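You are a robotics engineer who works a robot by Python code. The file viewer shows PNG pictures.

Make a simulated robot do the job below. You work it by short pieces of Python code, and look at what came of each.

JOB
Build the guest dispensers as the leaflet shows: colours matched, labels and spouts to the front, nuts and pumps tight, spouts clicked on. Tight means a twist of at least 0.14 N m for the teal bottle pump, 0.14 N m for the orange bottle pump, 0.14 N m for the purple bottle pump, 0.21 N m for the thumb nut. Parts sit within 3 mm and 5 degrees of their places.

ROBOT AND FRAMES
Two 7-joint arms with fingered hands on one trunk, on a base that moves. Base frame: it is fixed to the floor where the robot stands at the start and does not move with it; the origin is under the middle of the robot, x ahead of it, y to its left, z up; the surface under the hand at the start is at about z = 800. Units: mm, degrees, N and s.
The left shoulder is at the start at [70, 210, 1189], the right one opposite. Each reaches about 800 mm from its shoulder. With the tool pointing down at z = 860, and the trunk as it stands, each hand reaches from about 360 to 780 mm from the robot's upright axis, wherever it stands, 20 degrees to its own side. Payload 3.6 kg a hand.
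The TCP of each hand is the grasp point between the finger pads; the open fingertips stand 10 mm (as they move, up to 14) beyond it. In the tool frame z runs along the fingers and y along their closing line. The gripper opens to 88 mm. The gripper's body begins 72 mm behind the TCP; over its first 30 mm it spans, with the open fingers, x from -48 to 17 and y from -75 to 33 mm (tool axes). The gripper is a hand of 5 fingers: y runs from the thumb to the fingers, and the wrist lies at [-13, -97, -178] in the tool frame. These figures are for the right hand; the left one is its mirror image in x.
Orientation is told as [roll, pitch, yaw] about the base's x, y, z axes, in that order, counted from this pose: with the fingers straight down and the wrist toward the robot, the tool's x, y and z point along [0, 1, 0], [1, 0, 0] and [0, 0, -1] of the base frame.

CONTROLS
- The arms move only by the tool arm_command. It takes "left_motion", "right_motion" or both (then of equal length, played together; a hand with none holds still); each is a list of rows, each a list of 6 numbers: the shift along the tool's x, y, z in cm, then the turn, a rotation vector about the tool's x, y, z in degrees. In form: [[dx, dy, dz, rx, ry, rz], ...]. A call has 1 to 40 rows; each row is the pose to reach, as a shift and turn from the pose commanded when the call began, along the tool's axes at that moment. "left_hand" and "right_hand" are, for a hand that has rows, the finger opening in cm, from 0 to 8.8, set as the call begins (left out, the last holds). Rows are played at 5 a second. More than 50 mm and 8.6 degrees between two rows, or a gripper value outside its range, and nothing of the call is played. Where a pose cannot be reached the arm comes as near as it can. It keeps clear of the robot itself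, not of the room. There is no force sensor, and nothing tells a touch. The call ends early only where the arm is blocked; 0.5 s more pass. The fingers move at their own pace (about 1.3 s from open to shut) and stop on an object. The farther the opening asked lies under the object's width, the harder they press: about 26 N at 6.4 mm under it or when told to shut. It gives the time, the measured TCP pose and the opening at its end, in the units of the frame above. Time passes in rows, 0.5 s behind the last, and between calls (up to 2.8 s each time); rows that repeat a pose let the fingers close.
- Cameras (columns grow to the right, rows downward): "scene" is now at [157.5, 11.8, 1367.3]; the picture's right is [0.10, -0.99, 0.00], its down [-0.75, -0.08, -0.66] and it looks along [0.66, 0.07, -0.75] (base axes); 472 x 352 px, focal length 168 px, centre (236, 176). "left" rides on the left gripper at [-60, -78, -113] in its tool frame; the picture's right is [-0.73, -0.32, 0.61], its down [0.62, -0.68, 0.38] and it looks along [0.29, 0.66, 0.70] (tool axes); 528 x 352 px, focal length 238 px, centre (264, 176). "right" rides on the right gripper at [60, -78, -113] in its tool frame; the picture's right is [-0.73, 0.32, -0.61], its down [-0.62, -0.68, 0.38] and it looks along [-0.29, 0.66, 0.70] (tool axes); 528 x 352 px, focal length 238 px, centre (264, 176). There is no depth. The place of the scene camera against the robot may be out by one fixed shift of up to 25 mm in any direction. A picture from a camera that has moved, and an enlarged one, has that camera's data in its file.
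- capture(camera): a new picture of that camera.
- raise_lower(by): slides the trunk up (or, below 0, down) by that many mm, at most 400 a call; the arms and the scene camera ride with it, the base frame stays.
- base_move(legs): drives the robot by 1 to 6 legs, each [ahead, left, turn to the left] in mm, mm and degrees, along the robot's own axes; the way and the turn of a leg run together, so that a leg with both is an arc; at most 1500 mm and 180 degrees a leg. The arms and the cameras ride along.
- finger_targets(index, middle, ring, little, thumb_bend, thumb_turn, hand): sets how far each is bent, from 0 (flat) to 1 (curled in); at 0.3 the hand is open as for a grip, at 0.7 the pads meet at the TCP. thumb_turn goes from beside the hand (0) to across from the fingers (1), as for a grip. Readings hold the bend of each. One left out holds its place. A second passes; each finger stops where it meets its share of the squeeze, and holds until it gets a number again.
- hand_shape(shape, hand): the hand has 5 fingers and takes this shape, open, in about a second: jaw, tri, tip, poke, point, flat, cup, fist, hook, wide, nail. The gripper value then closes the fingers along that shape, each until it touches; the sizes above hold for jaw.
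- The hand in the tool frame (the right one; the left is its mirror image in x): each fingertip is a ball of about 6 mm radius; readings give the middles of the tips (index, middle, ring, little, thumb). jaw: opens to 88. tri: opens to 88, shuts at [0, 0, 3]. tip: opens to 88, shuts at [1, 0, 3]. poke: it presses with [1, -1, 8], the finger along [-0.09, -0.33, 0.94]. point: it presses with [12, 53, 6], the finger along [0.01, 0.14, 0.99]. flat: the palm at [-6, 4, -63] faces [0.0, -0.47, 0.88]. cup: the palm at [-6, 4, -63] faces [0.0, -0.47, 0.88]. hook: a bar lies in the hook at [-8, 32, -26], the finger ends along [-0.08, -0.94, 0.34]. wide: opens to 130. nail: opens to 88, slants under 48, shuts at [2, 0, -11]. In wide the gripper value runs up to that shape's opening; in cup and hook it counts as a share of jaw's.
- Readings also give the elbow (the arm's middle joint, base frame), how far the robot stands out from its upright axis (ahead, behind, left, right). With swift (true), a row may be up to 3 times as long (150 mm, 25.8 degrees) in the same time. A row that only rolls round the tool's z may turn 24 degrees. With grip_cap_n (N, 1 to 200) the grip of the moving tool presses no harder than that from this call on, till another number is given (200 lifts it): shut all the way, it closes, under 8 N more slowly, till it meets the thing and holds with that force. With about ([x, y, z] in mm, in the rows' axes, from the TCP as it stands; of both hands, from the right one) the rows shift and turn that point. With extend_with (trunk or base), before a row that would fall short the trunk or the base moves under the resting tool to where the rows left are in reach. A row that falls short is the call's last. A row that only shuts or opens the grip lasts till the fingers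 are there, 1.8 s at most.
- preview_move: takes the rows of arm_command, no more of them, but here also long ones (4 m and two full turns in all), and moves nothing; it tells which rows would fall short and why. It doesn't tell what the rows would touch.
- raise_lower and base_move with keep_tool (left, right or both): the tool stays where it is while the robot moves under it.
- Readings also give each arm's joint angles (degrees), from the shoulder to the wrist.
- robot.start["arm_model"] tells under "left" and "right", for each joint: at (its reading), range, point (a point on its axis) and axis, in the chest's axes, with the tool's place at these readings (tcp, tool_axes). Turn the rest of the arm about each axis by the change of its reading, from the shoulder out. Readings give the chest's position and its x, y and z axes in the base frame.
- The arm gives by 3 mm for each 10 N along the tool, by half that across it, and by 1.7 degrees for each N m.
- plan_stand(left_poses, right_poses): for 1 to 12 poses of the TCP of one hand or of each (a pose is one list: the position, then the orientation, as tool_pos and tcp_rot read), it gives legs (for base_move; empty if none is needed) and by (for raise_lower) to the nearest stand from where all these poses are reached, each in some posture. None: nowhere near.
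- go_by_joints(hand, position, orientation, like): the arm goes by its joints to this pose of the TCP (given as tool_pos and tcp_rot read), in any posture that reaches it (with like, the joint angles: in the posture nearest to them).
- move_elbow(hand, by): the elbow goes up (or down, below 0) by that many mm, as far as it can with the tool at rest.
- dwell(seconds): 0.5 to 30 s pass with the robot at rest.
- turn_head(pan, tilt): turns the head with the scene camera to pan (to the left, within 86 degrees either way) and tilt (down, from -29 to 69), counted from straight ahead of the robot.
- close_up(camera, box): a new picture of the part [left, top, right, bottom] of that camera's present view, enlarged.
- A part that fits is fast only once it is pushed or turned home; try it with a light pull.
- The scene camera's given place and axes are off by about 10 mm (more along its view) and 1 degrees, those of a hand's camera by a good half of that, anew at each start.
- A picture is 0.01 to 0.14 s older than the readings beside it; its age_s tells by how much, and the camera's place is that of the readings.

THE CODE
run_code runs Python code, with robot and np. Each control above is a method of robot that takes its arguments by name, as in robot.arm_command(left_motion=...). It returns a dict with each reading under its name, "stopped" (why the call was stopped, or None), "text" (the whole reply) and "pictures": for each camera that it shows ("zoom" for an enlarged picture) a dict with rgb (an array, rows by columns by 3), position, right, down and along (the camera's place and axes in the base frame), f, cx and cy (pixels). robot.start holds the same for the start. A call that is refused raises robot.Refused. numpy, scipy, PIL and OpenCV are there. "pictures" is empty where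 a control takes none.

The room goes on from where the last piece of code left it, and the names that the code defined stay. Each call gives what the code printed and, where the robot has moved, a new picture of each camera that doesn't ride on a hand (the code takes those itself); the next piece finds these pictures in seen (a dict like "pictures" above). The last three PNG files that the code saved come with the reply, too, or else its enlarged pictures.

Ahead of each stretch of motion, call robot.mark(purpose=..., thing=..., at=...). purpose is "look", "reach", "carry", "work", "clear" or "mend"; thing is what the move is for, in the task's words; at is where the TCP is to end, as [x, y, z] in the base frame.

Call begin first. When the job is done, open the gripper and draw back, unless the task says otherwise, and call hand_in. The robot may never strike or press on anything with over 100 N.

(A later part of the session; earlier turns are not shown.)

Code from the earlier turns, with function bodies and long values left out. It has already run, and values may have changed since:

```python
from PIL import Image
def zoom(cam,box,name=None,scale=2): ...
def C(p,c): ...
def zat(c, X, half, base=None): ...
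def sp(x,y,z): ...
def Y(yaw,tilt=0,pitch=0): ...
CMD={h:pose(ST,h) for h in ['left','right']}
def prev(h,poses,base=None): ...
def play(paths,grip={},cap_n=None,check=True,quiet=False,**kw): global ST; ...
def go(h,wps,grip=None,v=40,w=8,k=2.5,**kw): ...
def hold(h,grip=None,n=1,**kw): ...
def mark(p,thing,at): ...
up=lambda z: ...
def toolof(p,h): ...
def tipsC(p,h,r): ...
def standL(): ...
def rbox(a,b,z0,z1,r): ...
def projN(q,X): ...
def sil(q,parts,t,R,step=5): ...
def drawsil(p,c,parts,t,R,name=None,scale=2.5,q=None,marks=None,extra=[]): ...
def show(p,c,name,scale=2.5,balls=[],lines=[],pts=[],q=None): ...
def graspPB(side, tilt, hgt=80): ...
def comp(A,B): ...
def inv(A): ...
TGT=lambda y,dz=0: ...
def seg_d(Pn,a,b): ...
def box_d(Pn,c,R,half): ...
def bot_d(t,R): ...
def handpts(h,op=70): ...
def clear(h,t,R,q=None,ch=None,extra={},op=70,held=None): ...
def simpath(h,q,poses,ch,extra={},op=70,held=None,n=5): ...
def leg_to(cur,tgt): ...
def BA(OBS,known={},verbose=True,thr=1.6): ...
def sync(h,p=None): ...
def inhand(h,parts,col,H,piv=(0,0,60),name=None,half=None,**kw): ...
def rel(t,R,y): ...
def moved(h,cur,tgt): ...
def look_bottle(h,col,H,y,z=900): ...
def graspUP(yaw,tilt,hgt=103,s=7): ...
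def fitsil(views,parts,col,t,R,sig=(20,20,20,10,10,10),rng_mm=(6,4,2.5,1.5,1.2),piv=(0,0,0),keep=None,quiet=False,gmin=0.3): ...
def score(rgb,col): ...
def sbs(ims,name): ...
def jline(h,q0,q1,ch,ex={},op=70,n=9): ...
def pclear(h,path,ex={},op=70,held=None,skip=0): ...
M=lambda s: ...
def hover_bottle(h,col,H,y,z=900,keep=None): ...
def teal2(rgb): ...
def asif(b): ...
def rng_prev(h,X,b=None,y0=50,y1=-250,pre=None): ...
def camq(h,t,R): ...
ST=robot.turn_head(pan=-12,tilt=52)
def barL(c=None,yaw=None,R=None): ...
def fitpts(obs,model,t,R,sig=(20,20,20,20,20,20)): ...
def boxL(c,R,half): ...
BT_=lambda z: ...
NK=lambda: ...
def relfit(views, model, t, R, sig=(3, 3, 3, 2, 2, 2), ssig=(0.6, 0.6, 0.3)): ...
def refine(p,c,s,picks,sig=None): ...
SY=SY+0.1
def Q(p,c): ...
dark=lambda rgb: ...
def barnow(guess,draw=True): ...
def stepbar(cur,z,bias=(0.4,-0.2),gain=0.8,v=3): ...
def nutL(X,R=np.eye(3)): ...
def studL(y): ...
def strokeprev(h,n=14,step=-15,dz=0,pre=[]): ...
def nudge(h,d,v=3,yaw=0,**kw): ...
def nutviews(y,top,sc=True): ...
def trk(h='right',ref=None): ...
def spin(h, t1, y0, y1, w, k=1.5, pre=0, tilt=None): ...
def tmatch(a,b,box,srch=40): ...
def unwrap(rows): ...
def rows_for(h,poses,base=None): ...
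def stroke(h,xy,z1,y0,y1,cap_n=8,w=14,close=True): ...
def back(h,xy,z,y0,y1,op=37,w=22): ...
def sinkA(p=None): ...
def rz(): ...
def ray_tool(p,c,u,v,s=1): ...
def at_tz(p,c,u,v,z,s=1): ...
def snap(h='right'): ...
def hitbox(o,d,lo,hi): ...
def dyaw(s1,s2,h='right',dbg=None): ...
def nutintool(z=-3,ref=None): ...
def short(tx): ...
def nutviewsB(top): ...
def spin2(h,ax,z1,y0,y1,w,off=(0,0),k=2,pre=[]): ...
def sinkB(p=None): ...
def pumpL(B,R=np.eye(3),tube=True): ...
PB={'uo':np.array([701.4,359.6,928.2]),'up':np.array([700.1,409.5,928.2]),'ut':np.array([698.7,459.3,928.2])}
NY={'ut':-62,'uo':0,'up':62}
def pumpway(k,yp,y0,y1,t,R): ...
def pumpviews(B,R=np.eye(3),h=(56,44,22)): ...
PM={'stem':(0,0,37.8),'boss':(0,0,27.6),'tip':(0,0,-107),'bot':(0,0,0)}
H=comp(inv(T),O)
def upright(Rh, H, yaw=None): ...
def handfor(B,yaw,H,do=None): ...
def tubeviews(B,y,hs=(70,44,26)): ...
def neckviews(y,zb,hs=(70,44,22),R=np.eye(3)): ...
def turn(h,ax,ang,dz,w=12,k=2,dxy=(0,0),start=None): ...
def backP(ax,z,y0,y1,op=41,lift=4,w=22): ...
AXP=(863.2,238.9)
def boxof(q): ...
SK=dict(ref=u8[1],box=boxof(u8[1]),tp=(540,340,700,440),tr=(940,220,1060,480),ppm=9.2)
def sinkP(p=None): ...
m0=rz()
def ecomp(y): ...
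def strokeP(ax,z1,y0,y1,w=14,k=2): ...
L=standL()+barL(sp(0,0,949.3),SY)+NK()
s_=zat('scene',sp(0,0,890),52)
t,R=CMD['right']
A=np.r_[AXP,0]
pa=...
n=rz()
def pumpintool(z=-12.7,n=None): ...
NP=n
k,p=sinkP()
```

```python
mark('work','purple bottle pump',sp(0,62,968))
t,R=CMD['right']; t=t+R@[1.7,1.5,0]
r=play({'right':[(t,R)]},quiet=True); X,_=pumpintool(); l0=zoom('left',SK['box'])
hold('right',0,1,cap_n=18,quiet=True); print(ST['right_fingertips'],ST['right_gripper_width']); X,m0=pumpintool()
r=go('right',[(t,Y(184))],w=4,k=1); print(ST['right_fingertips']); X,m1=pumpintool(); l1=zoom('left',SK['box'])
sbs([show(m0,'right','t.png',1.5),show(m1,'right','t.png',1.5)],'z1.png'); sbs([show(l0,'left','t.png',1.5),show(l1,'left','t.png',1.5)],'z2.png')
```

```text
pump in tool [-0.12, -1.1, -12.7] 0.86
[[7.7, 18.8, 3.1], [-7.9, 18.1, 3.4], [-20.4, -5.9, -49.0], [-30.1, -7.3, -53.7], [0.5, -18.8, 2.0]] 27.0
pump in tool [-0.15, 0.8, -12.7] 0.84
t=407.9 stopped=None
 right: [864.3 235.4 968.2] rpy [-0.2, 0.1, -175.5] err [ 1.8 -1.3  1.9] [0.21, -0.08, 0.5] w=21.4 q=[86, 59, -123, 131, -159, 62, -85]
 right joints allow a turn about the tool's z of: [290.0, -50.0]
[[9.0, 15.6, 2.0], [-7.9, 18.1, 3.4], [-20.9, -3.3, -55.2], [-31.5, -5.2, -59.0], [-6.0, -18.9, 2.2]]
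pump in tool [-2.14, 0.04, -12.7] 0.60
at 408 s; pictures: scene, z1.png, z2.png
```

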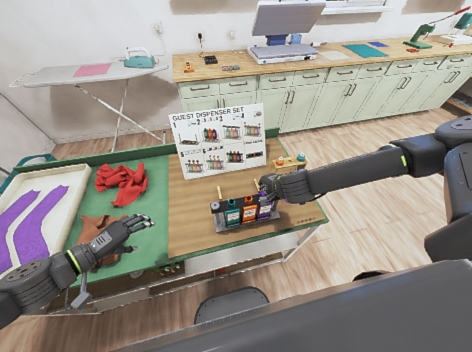

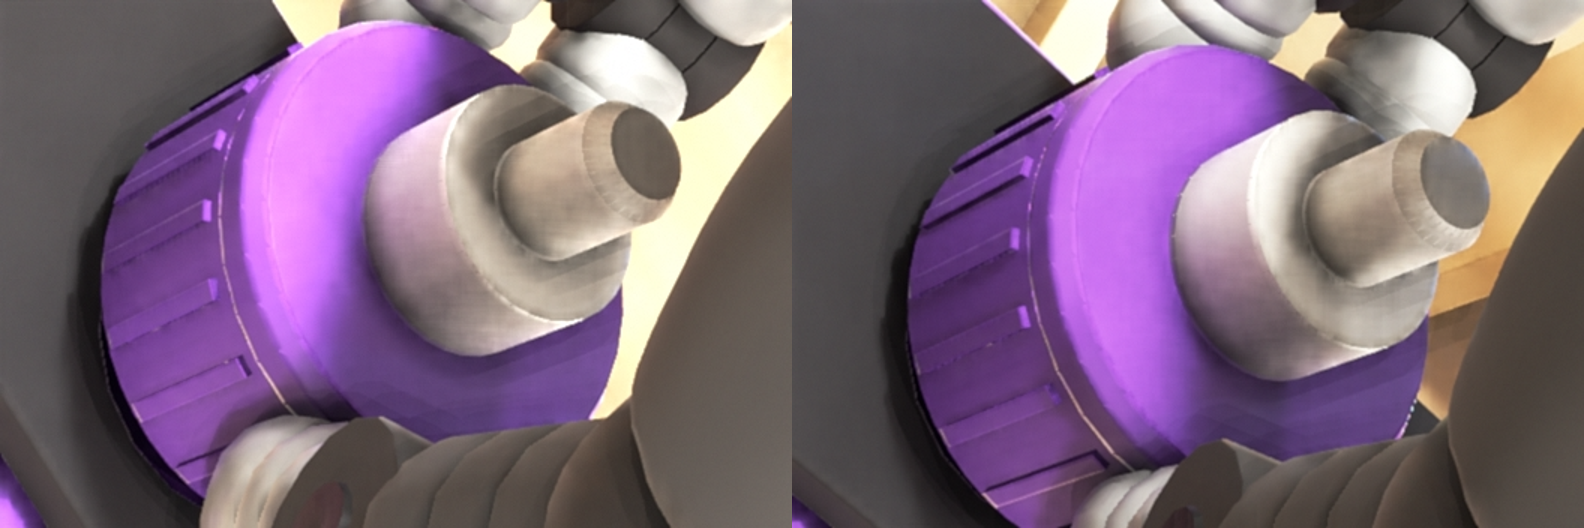

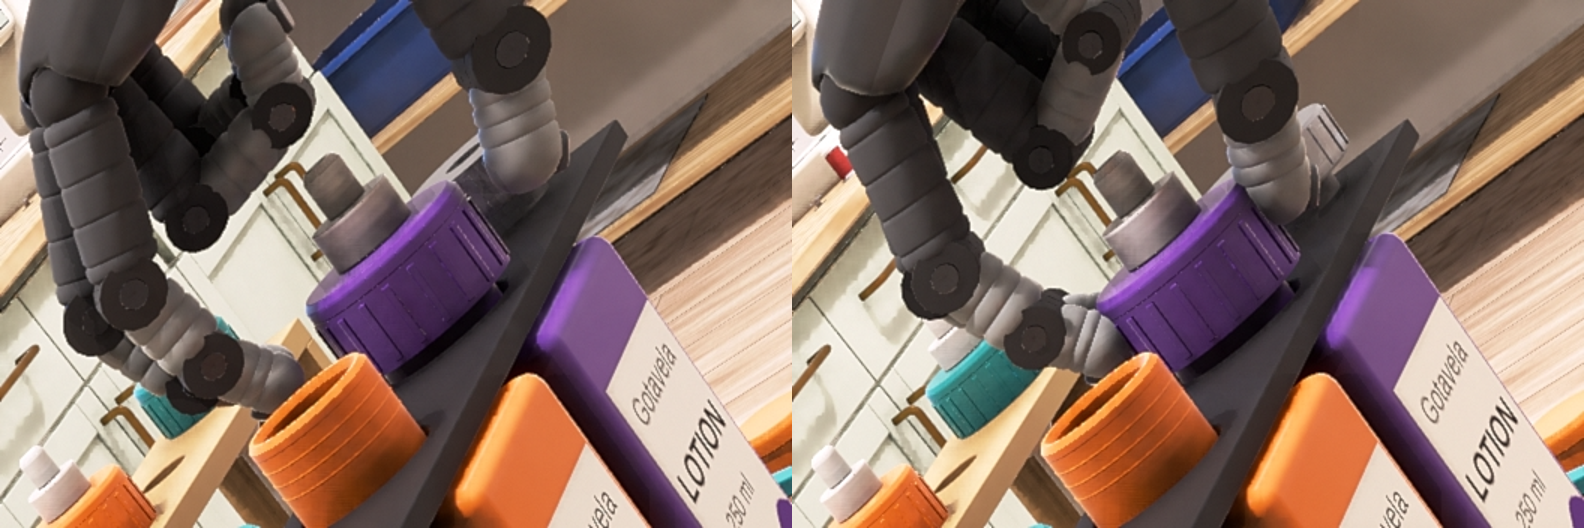

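```python
S2=snap(); hold('right',44,2,quiet=True); S3=snap(); x=dyaw(S2,S3); X,_=pumpintool(); l2=zoom('left',SK['box'])
sbs([Image.fromarray(i['rgb'][90:290,190:440]).resize((850,680),Image.BICUBIC) for i in (l0,l2)],'z2.png')
```

```text
n [89 70 27  0] inl 0.84 shift [-0.1, 0.25, 0.44] turn [0.047, -0.089, -0.467] sd 0.003 -> 0.27 N m
pump in tool [-0.84, -1.27, -12.7] 0.44
at 410 s; pictures: scene, z2.png
```

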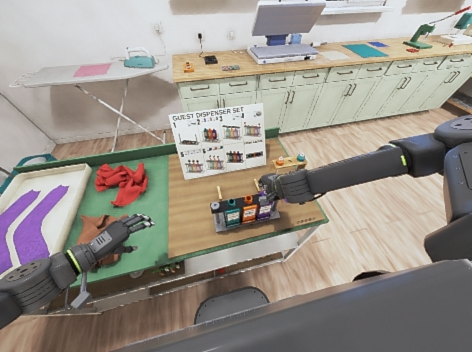

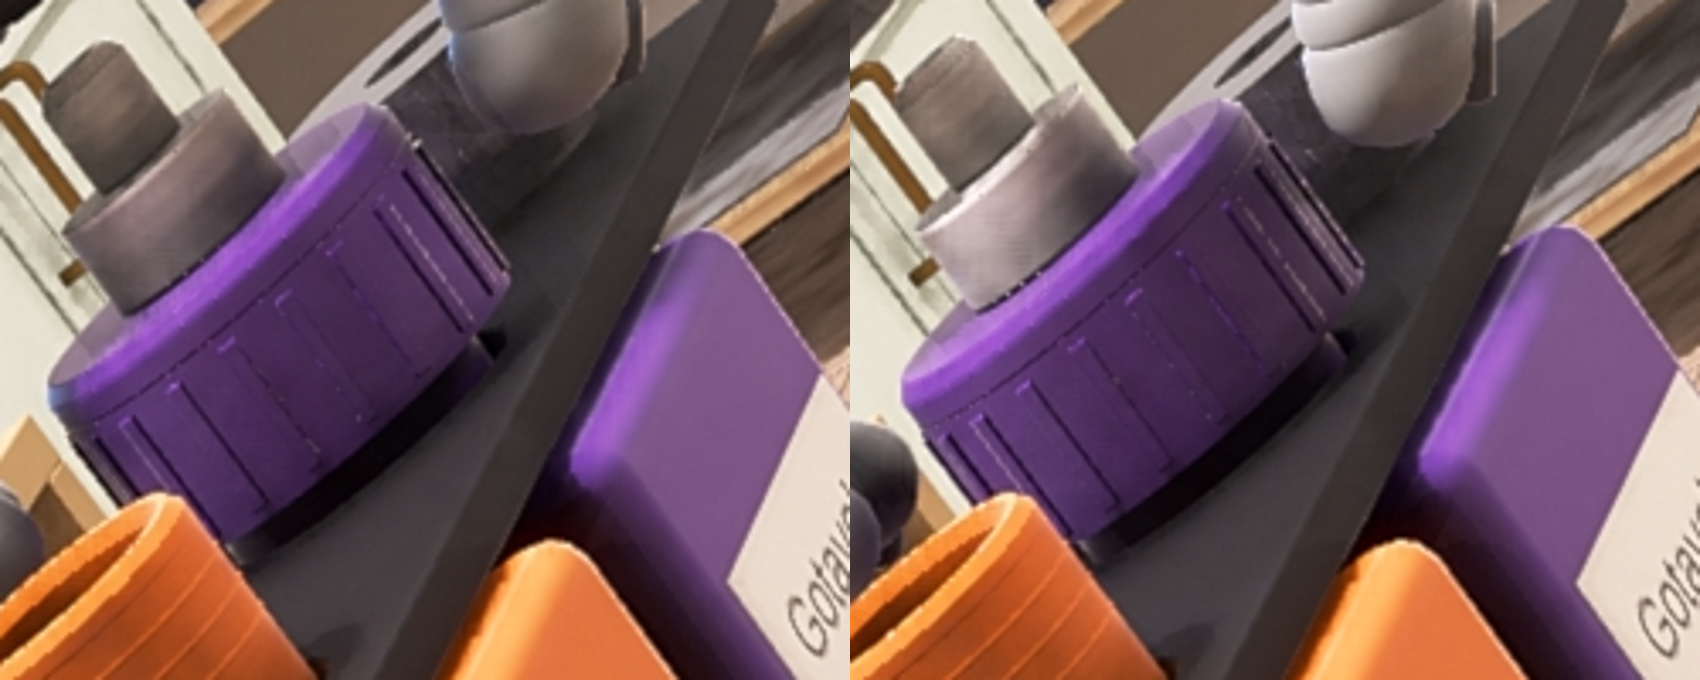

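```python
t,R=CMD['right']; G=PB['uo']+up(14.7); DO=np.array([-1.0,2.3,-1.3])
W=[(t+up(42),R,16),(np.r_[G[:2],1008]+DO,Y(178),35),(G+up(26)+DO,Y(178),14)]
def pumpway2(k,yp,y0,y1,pre):
    G=PB[k]+up(14.7); N=sp(0,NY[k],0)
    ps=[(w[0],w[1]) for w in pre]+[(G,Y(yp)),(G+up(60),Y(yp)),(G+up(135),Y(yp)),(np.r_[(G[:2]+N[:2])/2,1112],Y((yp+y0)/2)),(N+up(1107),Y(y0)),(N+up(1040),Y(y0)),(N+up(972),Y(y0))]
    return ps+[(N+up(968),Y(a)) for a in np.linspace(y0,y1,11)[1:]]+[(N+up(968),Y(a)) for a in np.linspace(y1,y0,9)[1:]]
for y0,y1 in ((235,-70),(225,-75),(215,-80)): print(y0,y1,short(prev('right',pumpway2('uo',178,y0,y1,W))))
mark('reach','orange bottle pump',G)
r=go('right',W,grip=48); trk(); u0=pumpviews(PB['uo'])
```

```text
235 -70 ok
225 -75 ok
215 -80 ok
t=412.8 stopped=None
 right: [700.8 360.2 968.4] rpy [-0.1, -0.1, 178.2] err [ 0.4 -1.7  0.8] [0.1, 0.1, 0.2] w=46.8 q=[90, 56, -121, 91, -132, 35, -113]
 right joints allow a turn about the tool's z of: [110.0, -10.0]
yaw 178.2 actual [700.5 361.2 968.6] cmd [700.4 361.9 967.6] err [ 0.1 -0.7  1. ] w 46.8 chest [1282.5, 47.2, 1313.4] [-0.002, -0.0002]
at 413 s; pictures: scene, z1.png, z2.png, z3.png
```

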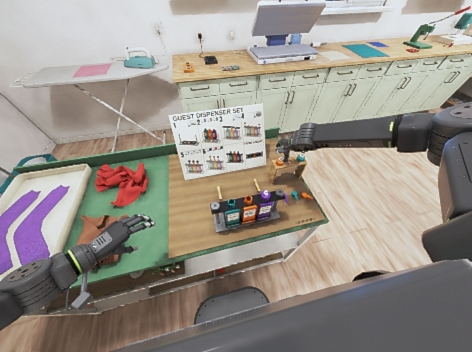

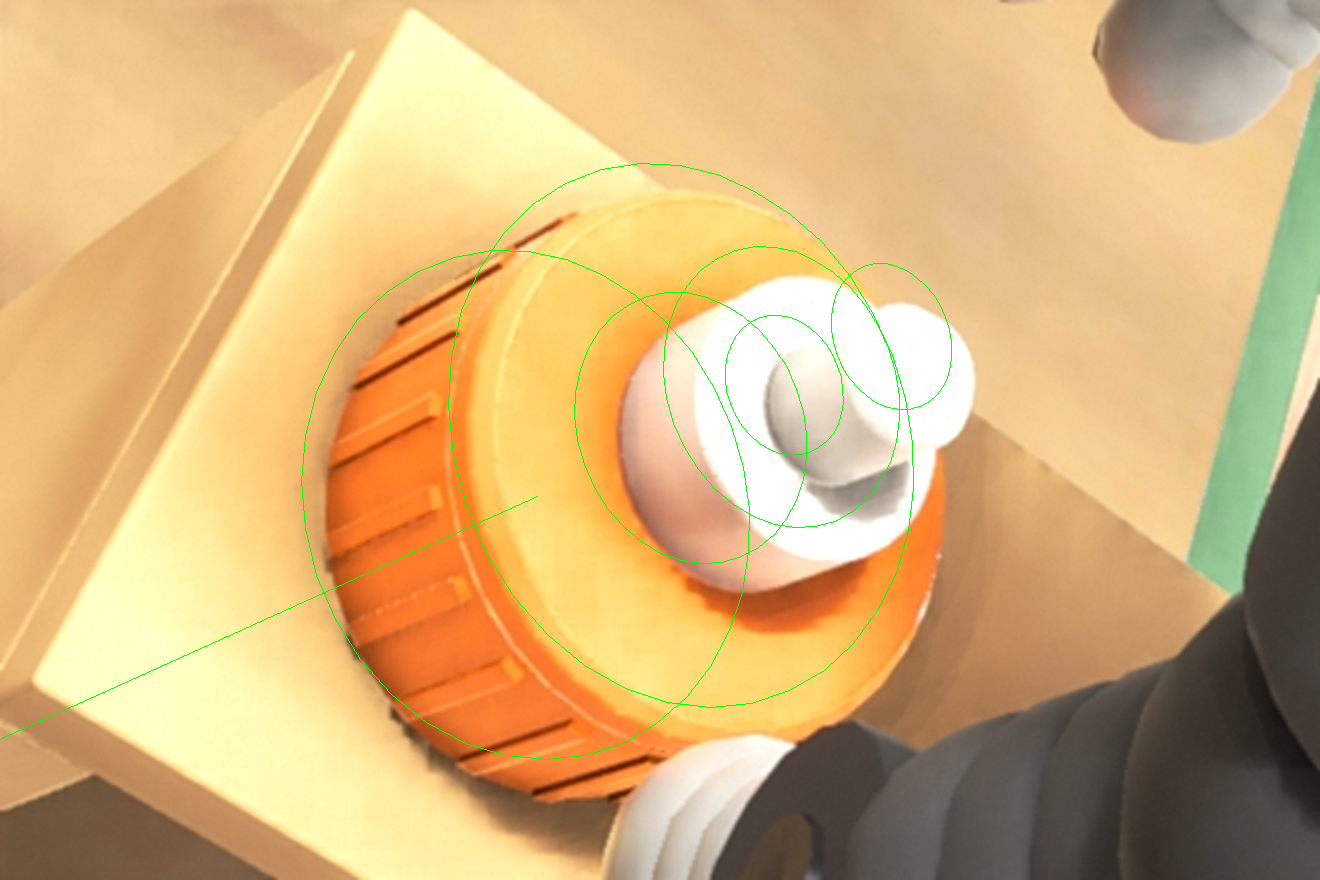

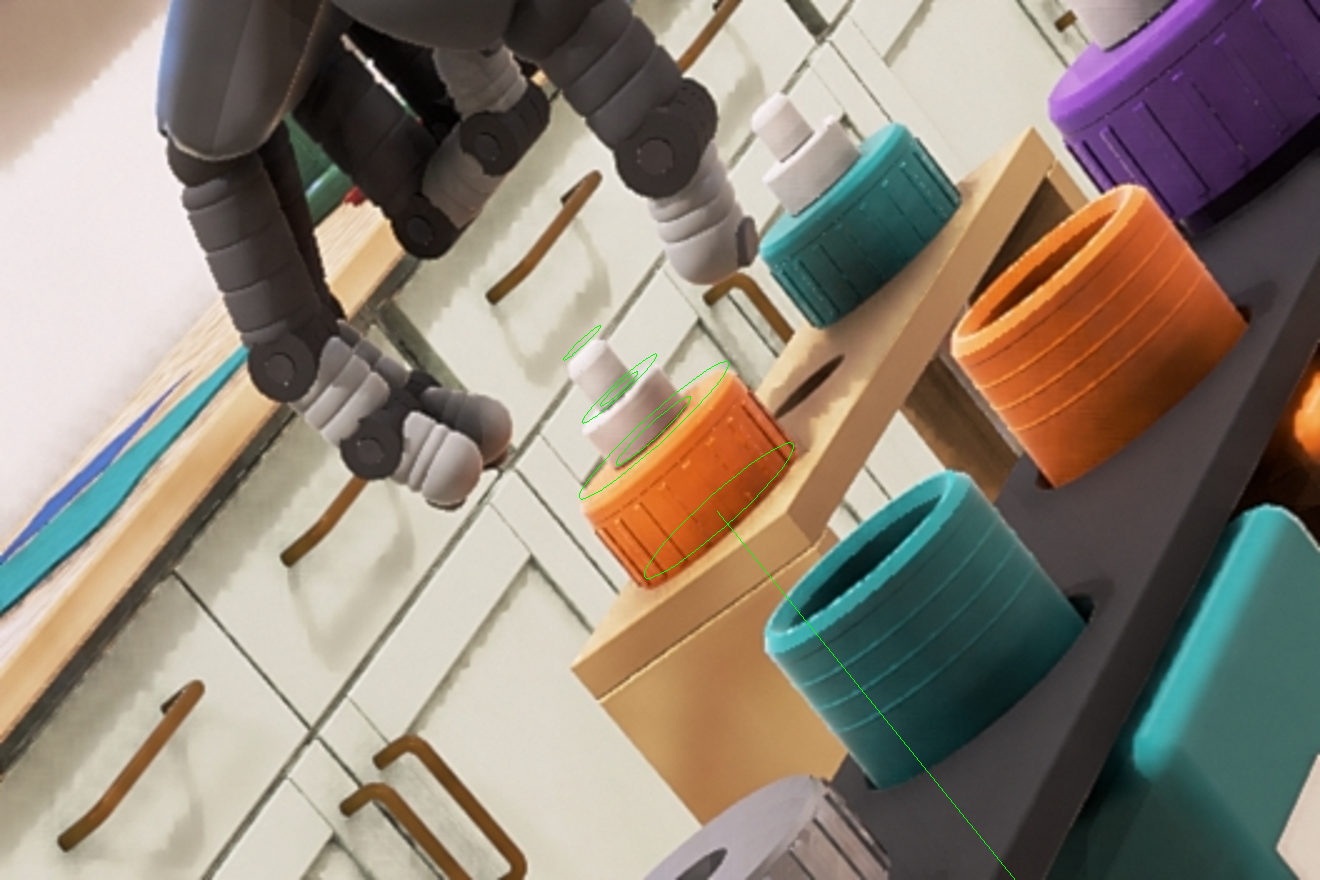

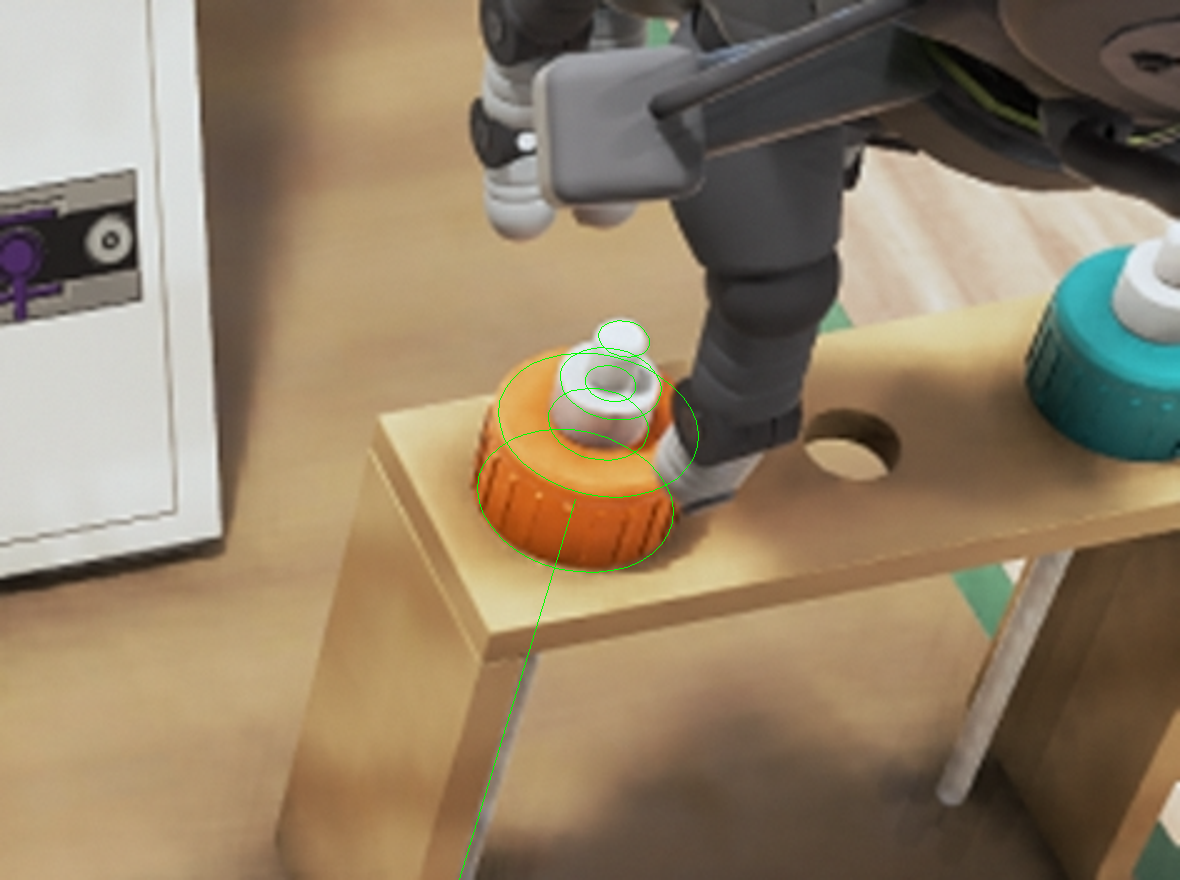

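```python
X=at_tz(u0[0],'right',815,418,12.3,2.5); print(X)
t,R=CMD['right']; g=t+R@[X[0]*0.7,X[1]*0.7,24.8]
r=go('right',[(g+up(8),R,12),(g,R,7)],k=1.5,quiet=True); trk(); n=rz(); show(n,'right','z1.png'); X,_=pumpintool(-12.7,n)
```

```text
[ 0.4 -2.2 12.3]
yaw 178.2 actual [700.8 360.  944.1] cmd [701.9 361.6 942.8] err [-1.1 -1.6  1.3] w 46.8 chest [1282.4, 47.2, 1313.4] [-0.002, -0.0001]
pump in tool [-1.17, -0.45, -12.7] 0.23
at 415 s; pictures: scene, z1.png
```

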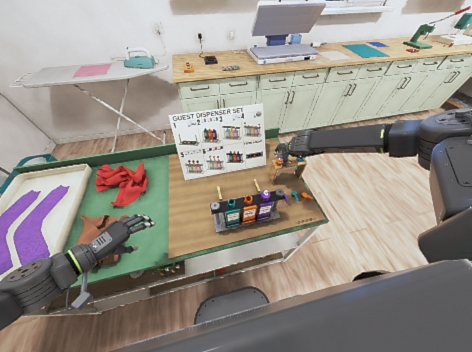

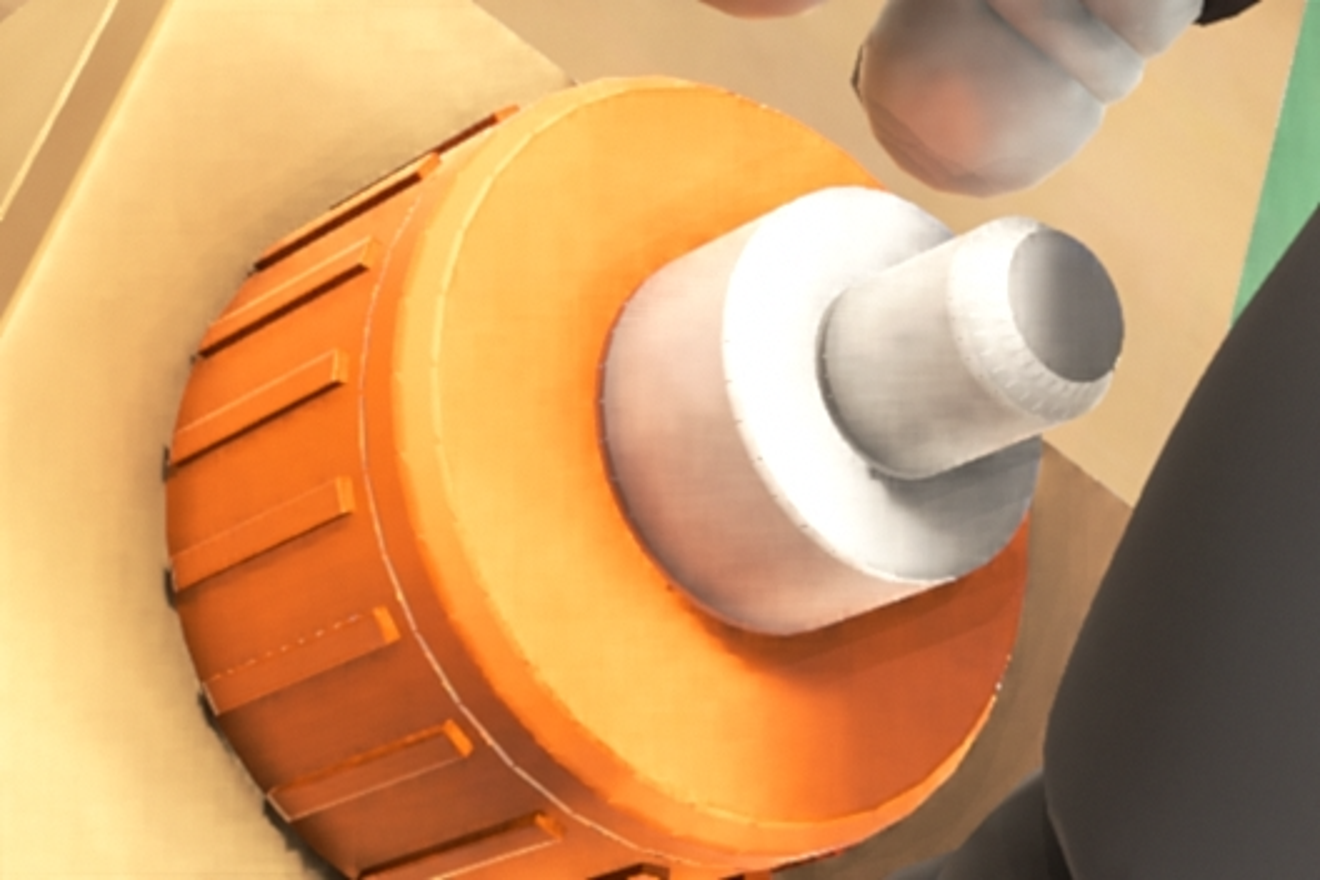

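```python
hold('right',0,1,cap_n=8,quiet=True); print(ST['right_fingertips'],ST['right_gripper_width'])
mark('carry','orange bottle pump',sp(0,0,974))
r=go('right',[(g+up(18),R,9)],k=1); tm=trk()
B=PB['uo']+up(18); L=pumpL(B)
n=rz(); aa=zat('right',B-up(60),70); bb=zat('left',B,44); cc=zat('scene',B-up(35),32)
sbs([show(n,'right','t.png',1.5,lines=L),show(aa,'right','t.png',1.5,lines=L)],'z1.png'); show(bb,'left','z2.png',lines=L); show(cc,'scene','z3.png',lines=L)
```

```text
[[6.6, 17.7, 3.1], [-7.9, 17.5, 3.1], [-20.9, -5.7, -47.4], [-29.8, -6.7, -52.7], [-0.4, -21.3, 2.1]] 28.1
t=417.4 stopped=None
 right: [702.5 359.  961.7] rpy [-0.1, -0.1, 178.2] err [ 0.6 -2.6  0.9] [0.1, 0.1, 0.2] w=25.8 q=[88, 56, -120, 92, -133, 35, -112]
 right joints allow a turn about the tool's z of: [110.0, -20.0]
yaw 178.2 actual [702.5 359.5 961.9] cmd [701.9 361.6 960.8] err [ 0.6 -2.1  1.1] w 25.8 chest [1282.7, 47.2, 1313.4] [-0.0018, -0.0001]
at 417 s; pictures: scene, z1.png, z2.png, z3.png
```

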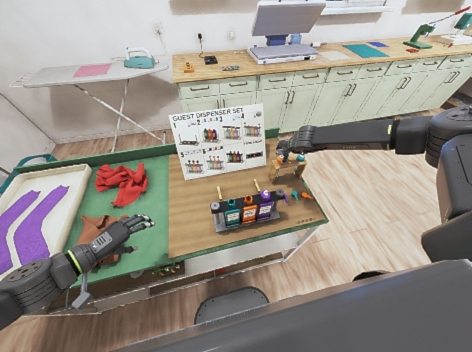

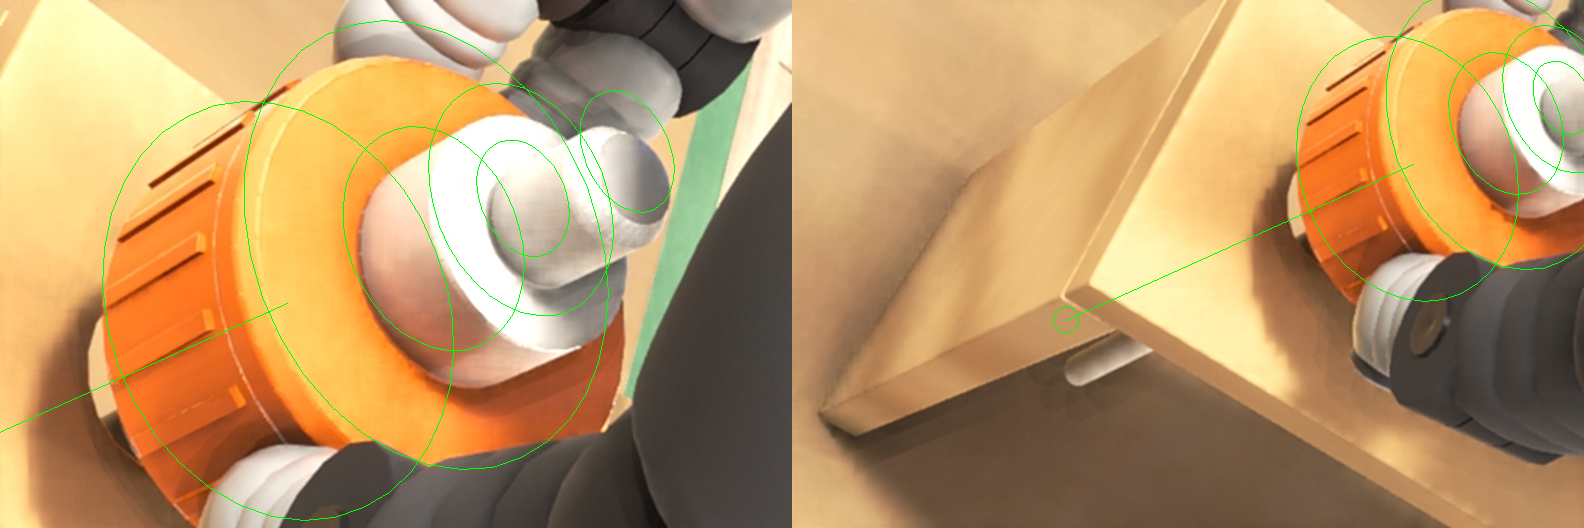

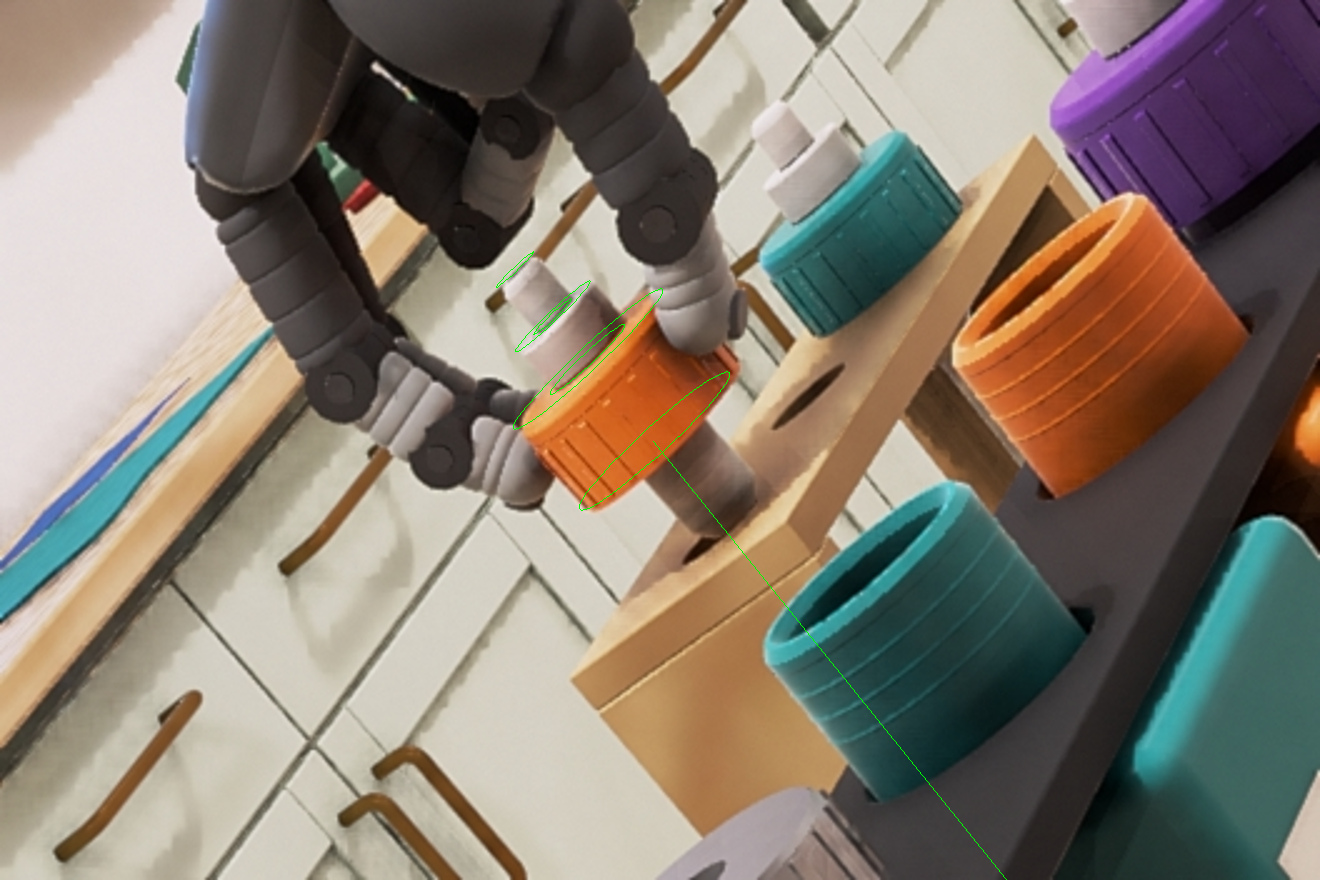

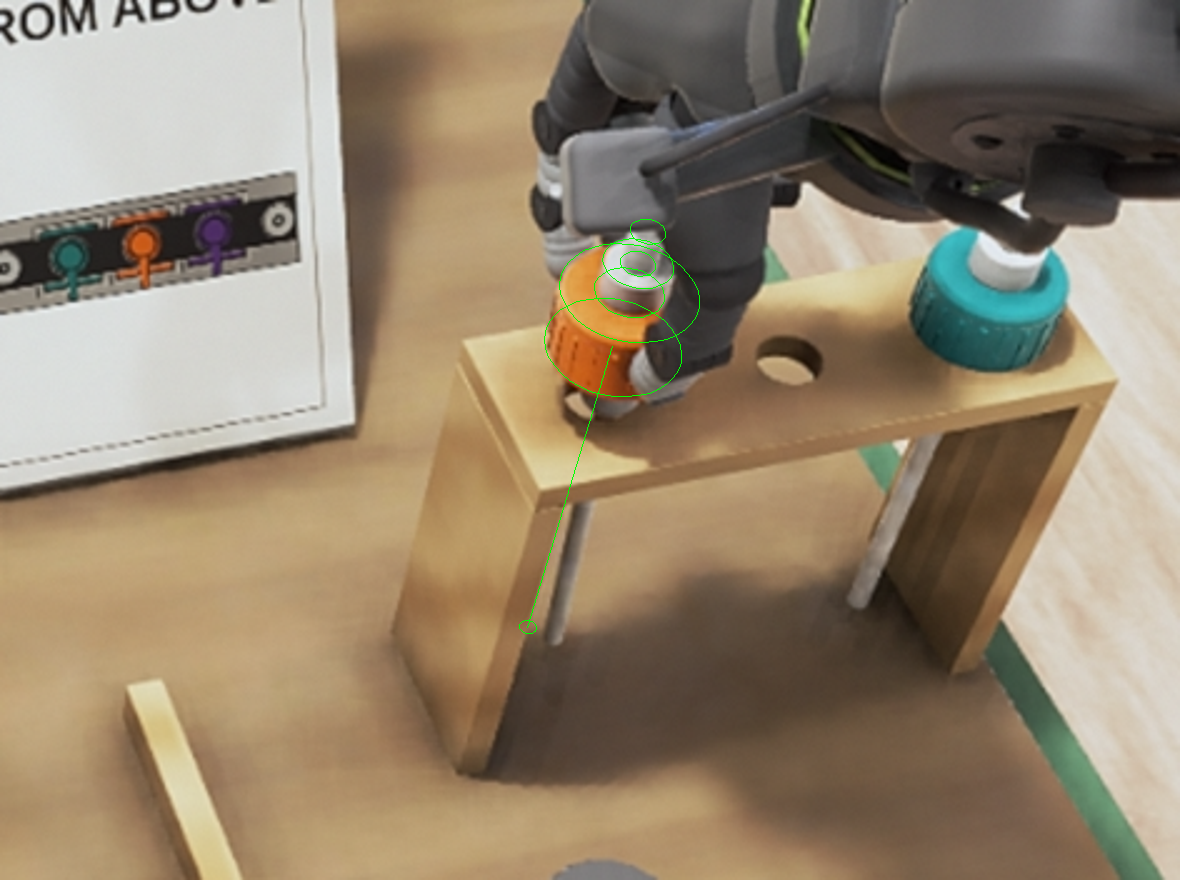

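```python
O=fitpts([(C(n,'right'),1.5,{'boss':(526,233),'stem':(636,175)},0.2),(C(aa,'right'),1.5,{'tip':(286,372)},0.3),(C(bb,'left'),2.5,{'stem':(521,274),'boss':(558,319)},0.6),(C(cc,'scene'),2.5,{'boss':(634,264),'tip':(555,639)},1)],PM,B,np.eye(3),sig=(20,20,20,20,20,0.1))
Hp=H; T=toolof(aa,'right'); H=comp(inv(T),O); print(np.round(H[0],2).tolist(),np.round(H[1][:,2],3).tolist(),'purple',np.round(Hp[0],2).tolist(),np.round(Hp[1][:,2],3).tolist())
# in-hand rays only: boss and tip
for z in (-11,-12,-13): print(at_tz(n,'right',526,233,z,1.5),at_tz(aa,'right',286,372,z+134.4,1.5))
```

```text
res [-0.1, -2.1, -1.3, -1.5, -0.1, -1.2, -0.1, -0.3, 0.7, -0.4, 3.6, 1.3, 0.5, 0.7]
pose [702.7 361.9 945.1] [2.05, -2.11, -0.04]
[-1.87, -0.11, 16.97] [0.033, 0.038, -0.999] purple [1.25, -1.27, 17.32] [0.041, 0.041, -0.998]
[ -1.2  -0.4 -11. ] [ -5.9  -5.2 123.4]
[ -0.6  -1.2 -12. ] [ -5.6  -5.5 122.4]
[ -0.1  -2.  -13. ] [ -5.3  -5.8 121.4]
at 417 s; pictures: none, as the robot has not moved
```

```python
def Hfrom(p,z):
    z=np.array(z,float); z/=np.linalg.norm(z); x=np.cross([0,1,0],z); x/=np.linalg.norm(x); return np.array(p,float),np.c_[x,np.cross(z,x),z]
H=Hfrom((-1.6,-1.8,16.2),(0.036,0.034,-1))
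e=np.array([-0.6,2.1,-1.1]); N=sp(0,0,0); B0=np.r_[PB['uo'][:2],0]; DO=np.array([-1.0,1.8,-1.0])
W=[handfor(B0+up(965),178,H,e)+(12,2),handfor(B0+up(1070),178,H,e)+(22,),handfor((B0+N)/2+up(1100),204,H)+(35,),handfor(N+up(1098),230,H)+(30,),handfor(N+up(1086),230,H)+(8,)]
r=go('right',W); trk(); u2=tubeviews(N+up(1086),0,hs=(44,44,24))
```

```text
t=421.8 stopped=None
 right: [ 866.3  171.5 1102. ] rpy [2.0, -1.7, -129.9] err [ 1.4 -3.4  0.7] [0.23, -0.11, 0.13] w=24.3 q=[110, 62, -120, 132, -108, 38, -151]
 right joints allow a turn about the tool's z of: [330.0, -10.0]
yaw 230.1 actual [ 865.7  171.2 1102.9] cmd [ 864.9  174.9 1101.3] err [ 0.7 -3.8  1.6] w 24.3 chest [1282.8, 46.6, 1311.5] [-0.0017, -0.0004]
at 422 s; pictures: scene, z1.png, z2.png, z3.png
```

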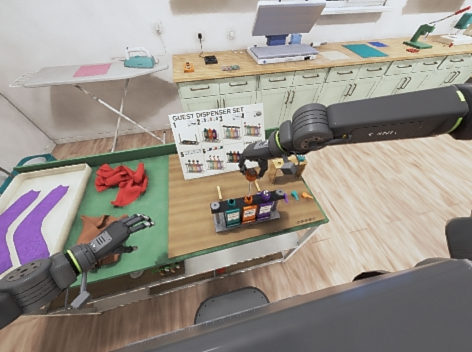

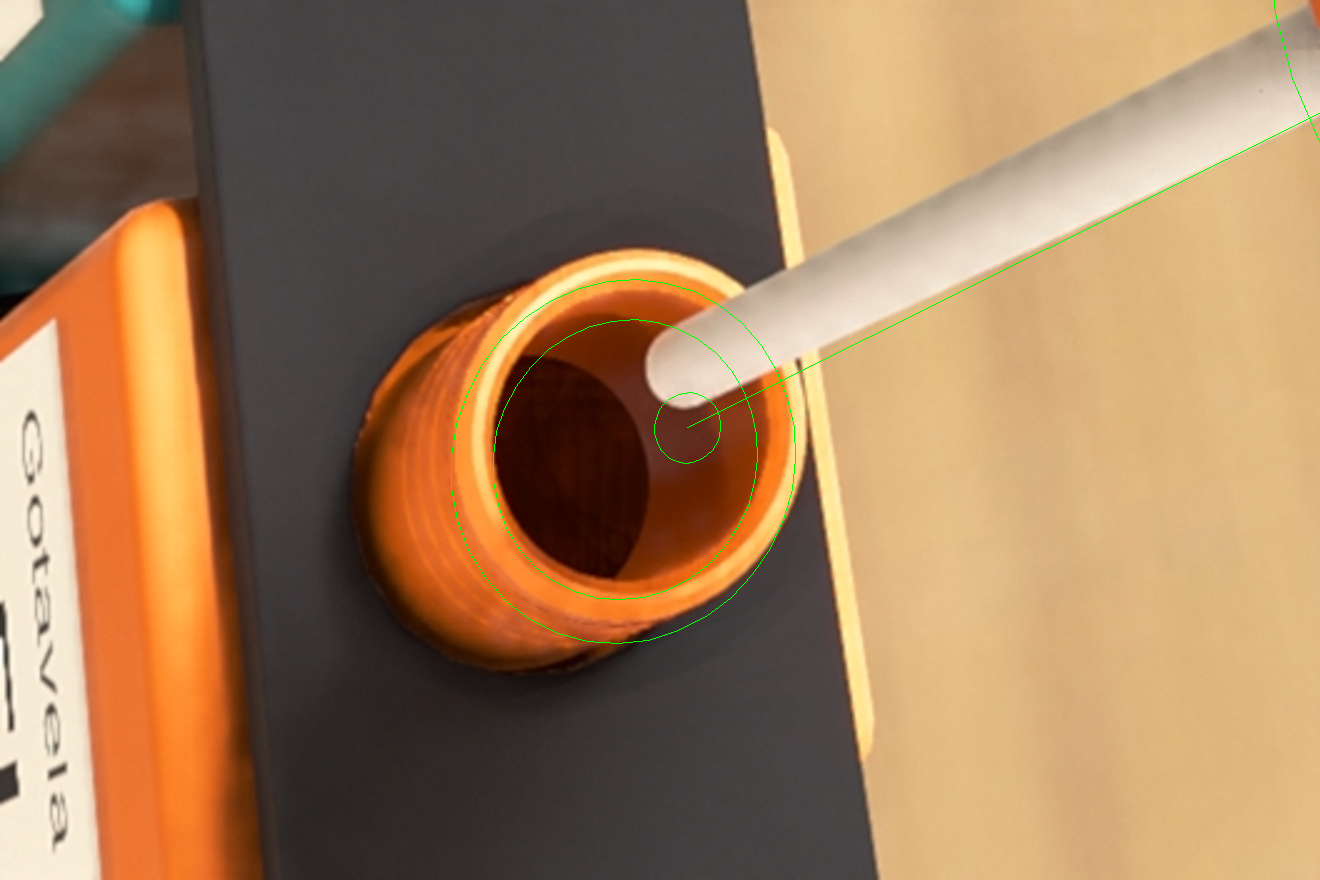

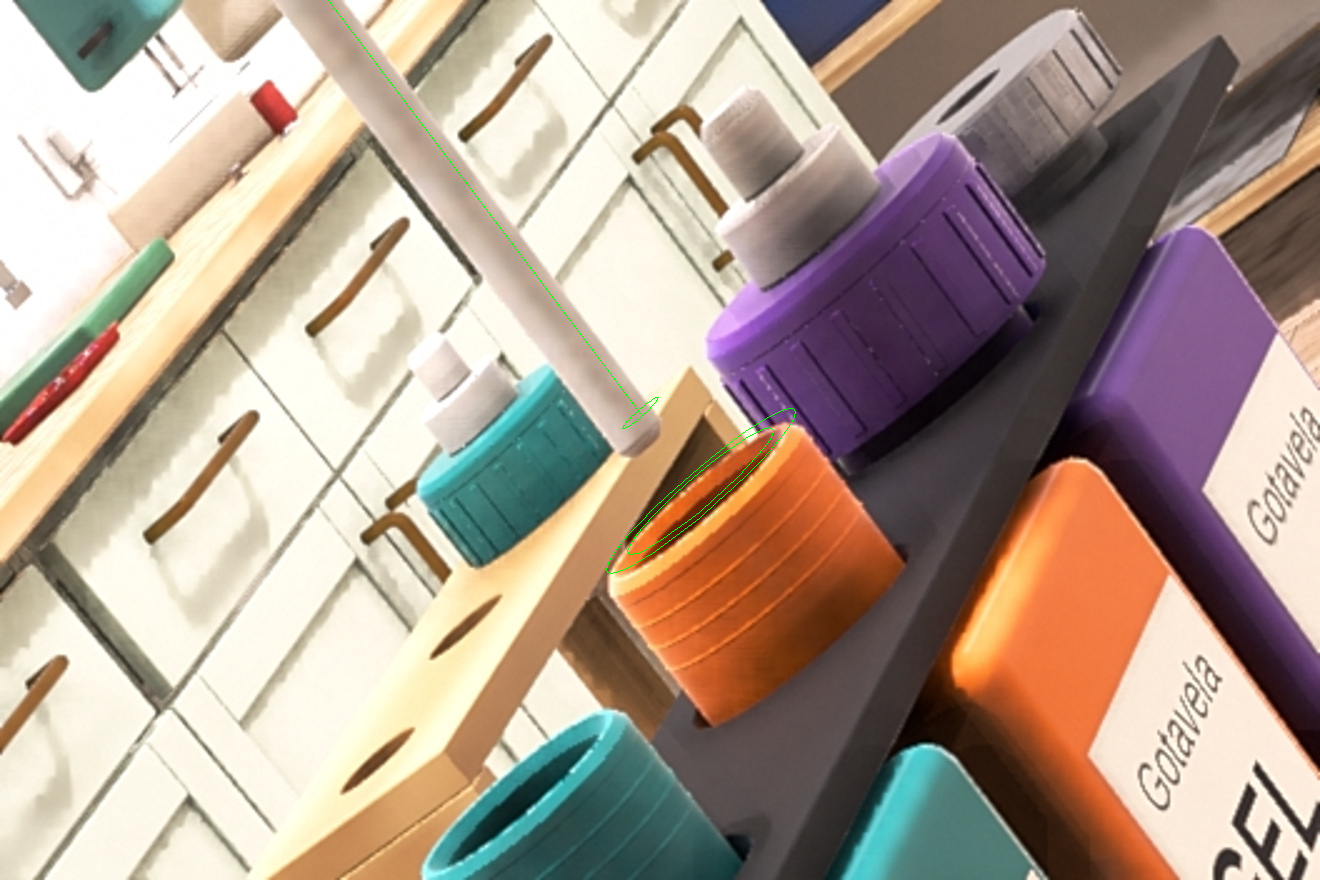

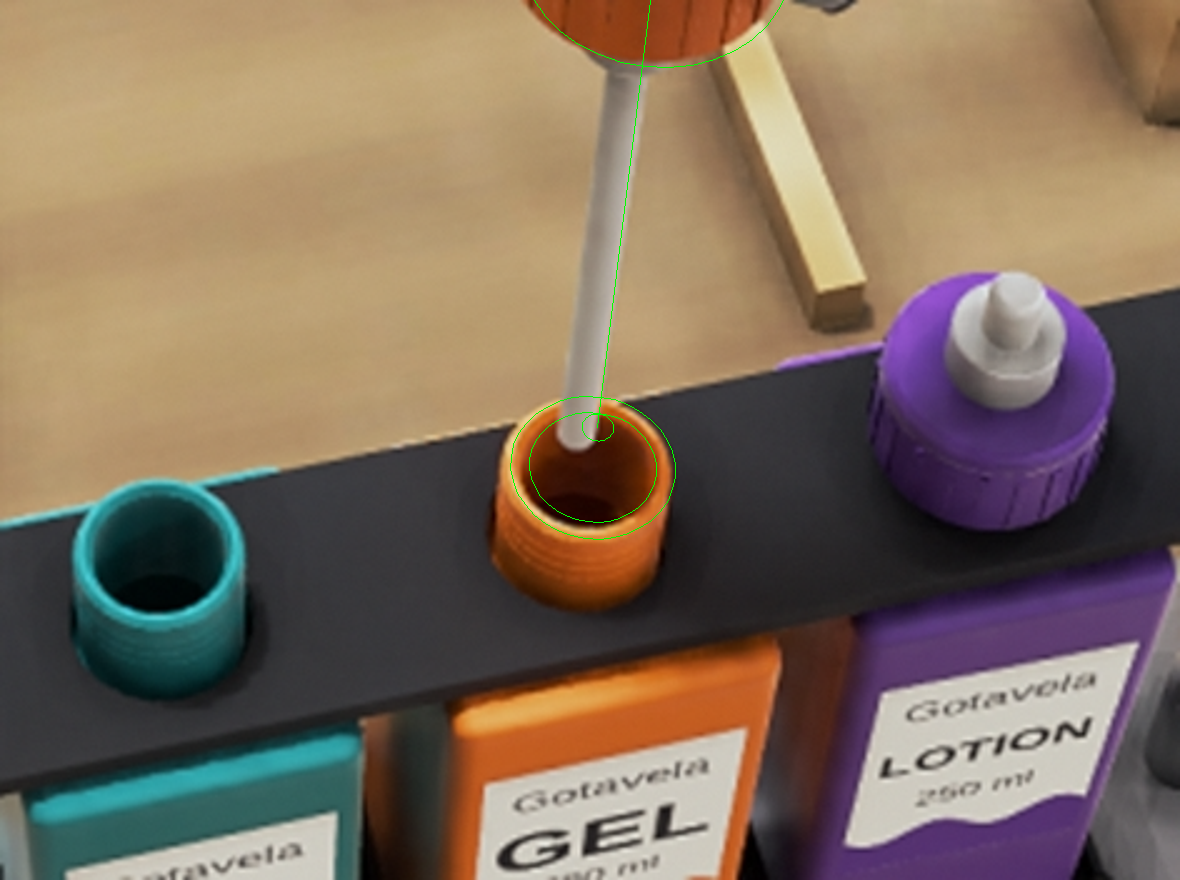

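```python
t,R=CMD['right']; d=np.array([0,1.6,0])
r=go('right',[(t+d-up(20),R,12),(t+d-up(80),R,20),(t+d-up(110),R,9)],k=2); trk()
u3=neckviews(0,975,hs=(66,46,22))
```

```text
t=424.6 stopped=None
 right: [865.  174.6 992.3] rpy [2.0, -1.7, -129.9] err [ 0.1 -1.9  1. ] [0.23, -0.11, 0.13] w=25.7 q=[90, 58, -122, 125, -133, 30, -140]
 right joints allow a turn about the tool's z of: [330.0, -10.0]
yaw 230.1 actual [864.5 174.3 993. ] cmd [864.9 176.5 991.3] err [-0.4 -2.2  1.7] w 25.7 chest [1283.3, 47.7, 1314.6] [-0.0017, -0.0004]
at 425 s; pictures: scene, z1.png, z2.png, z3.png
```

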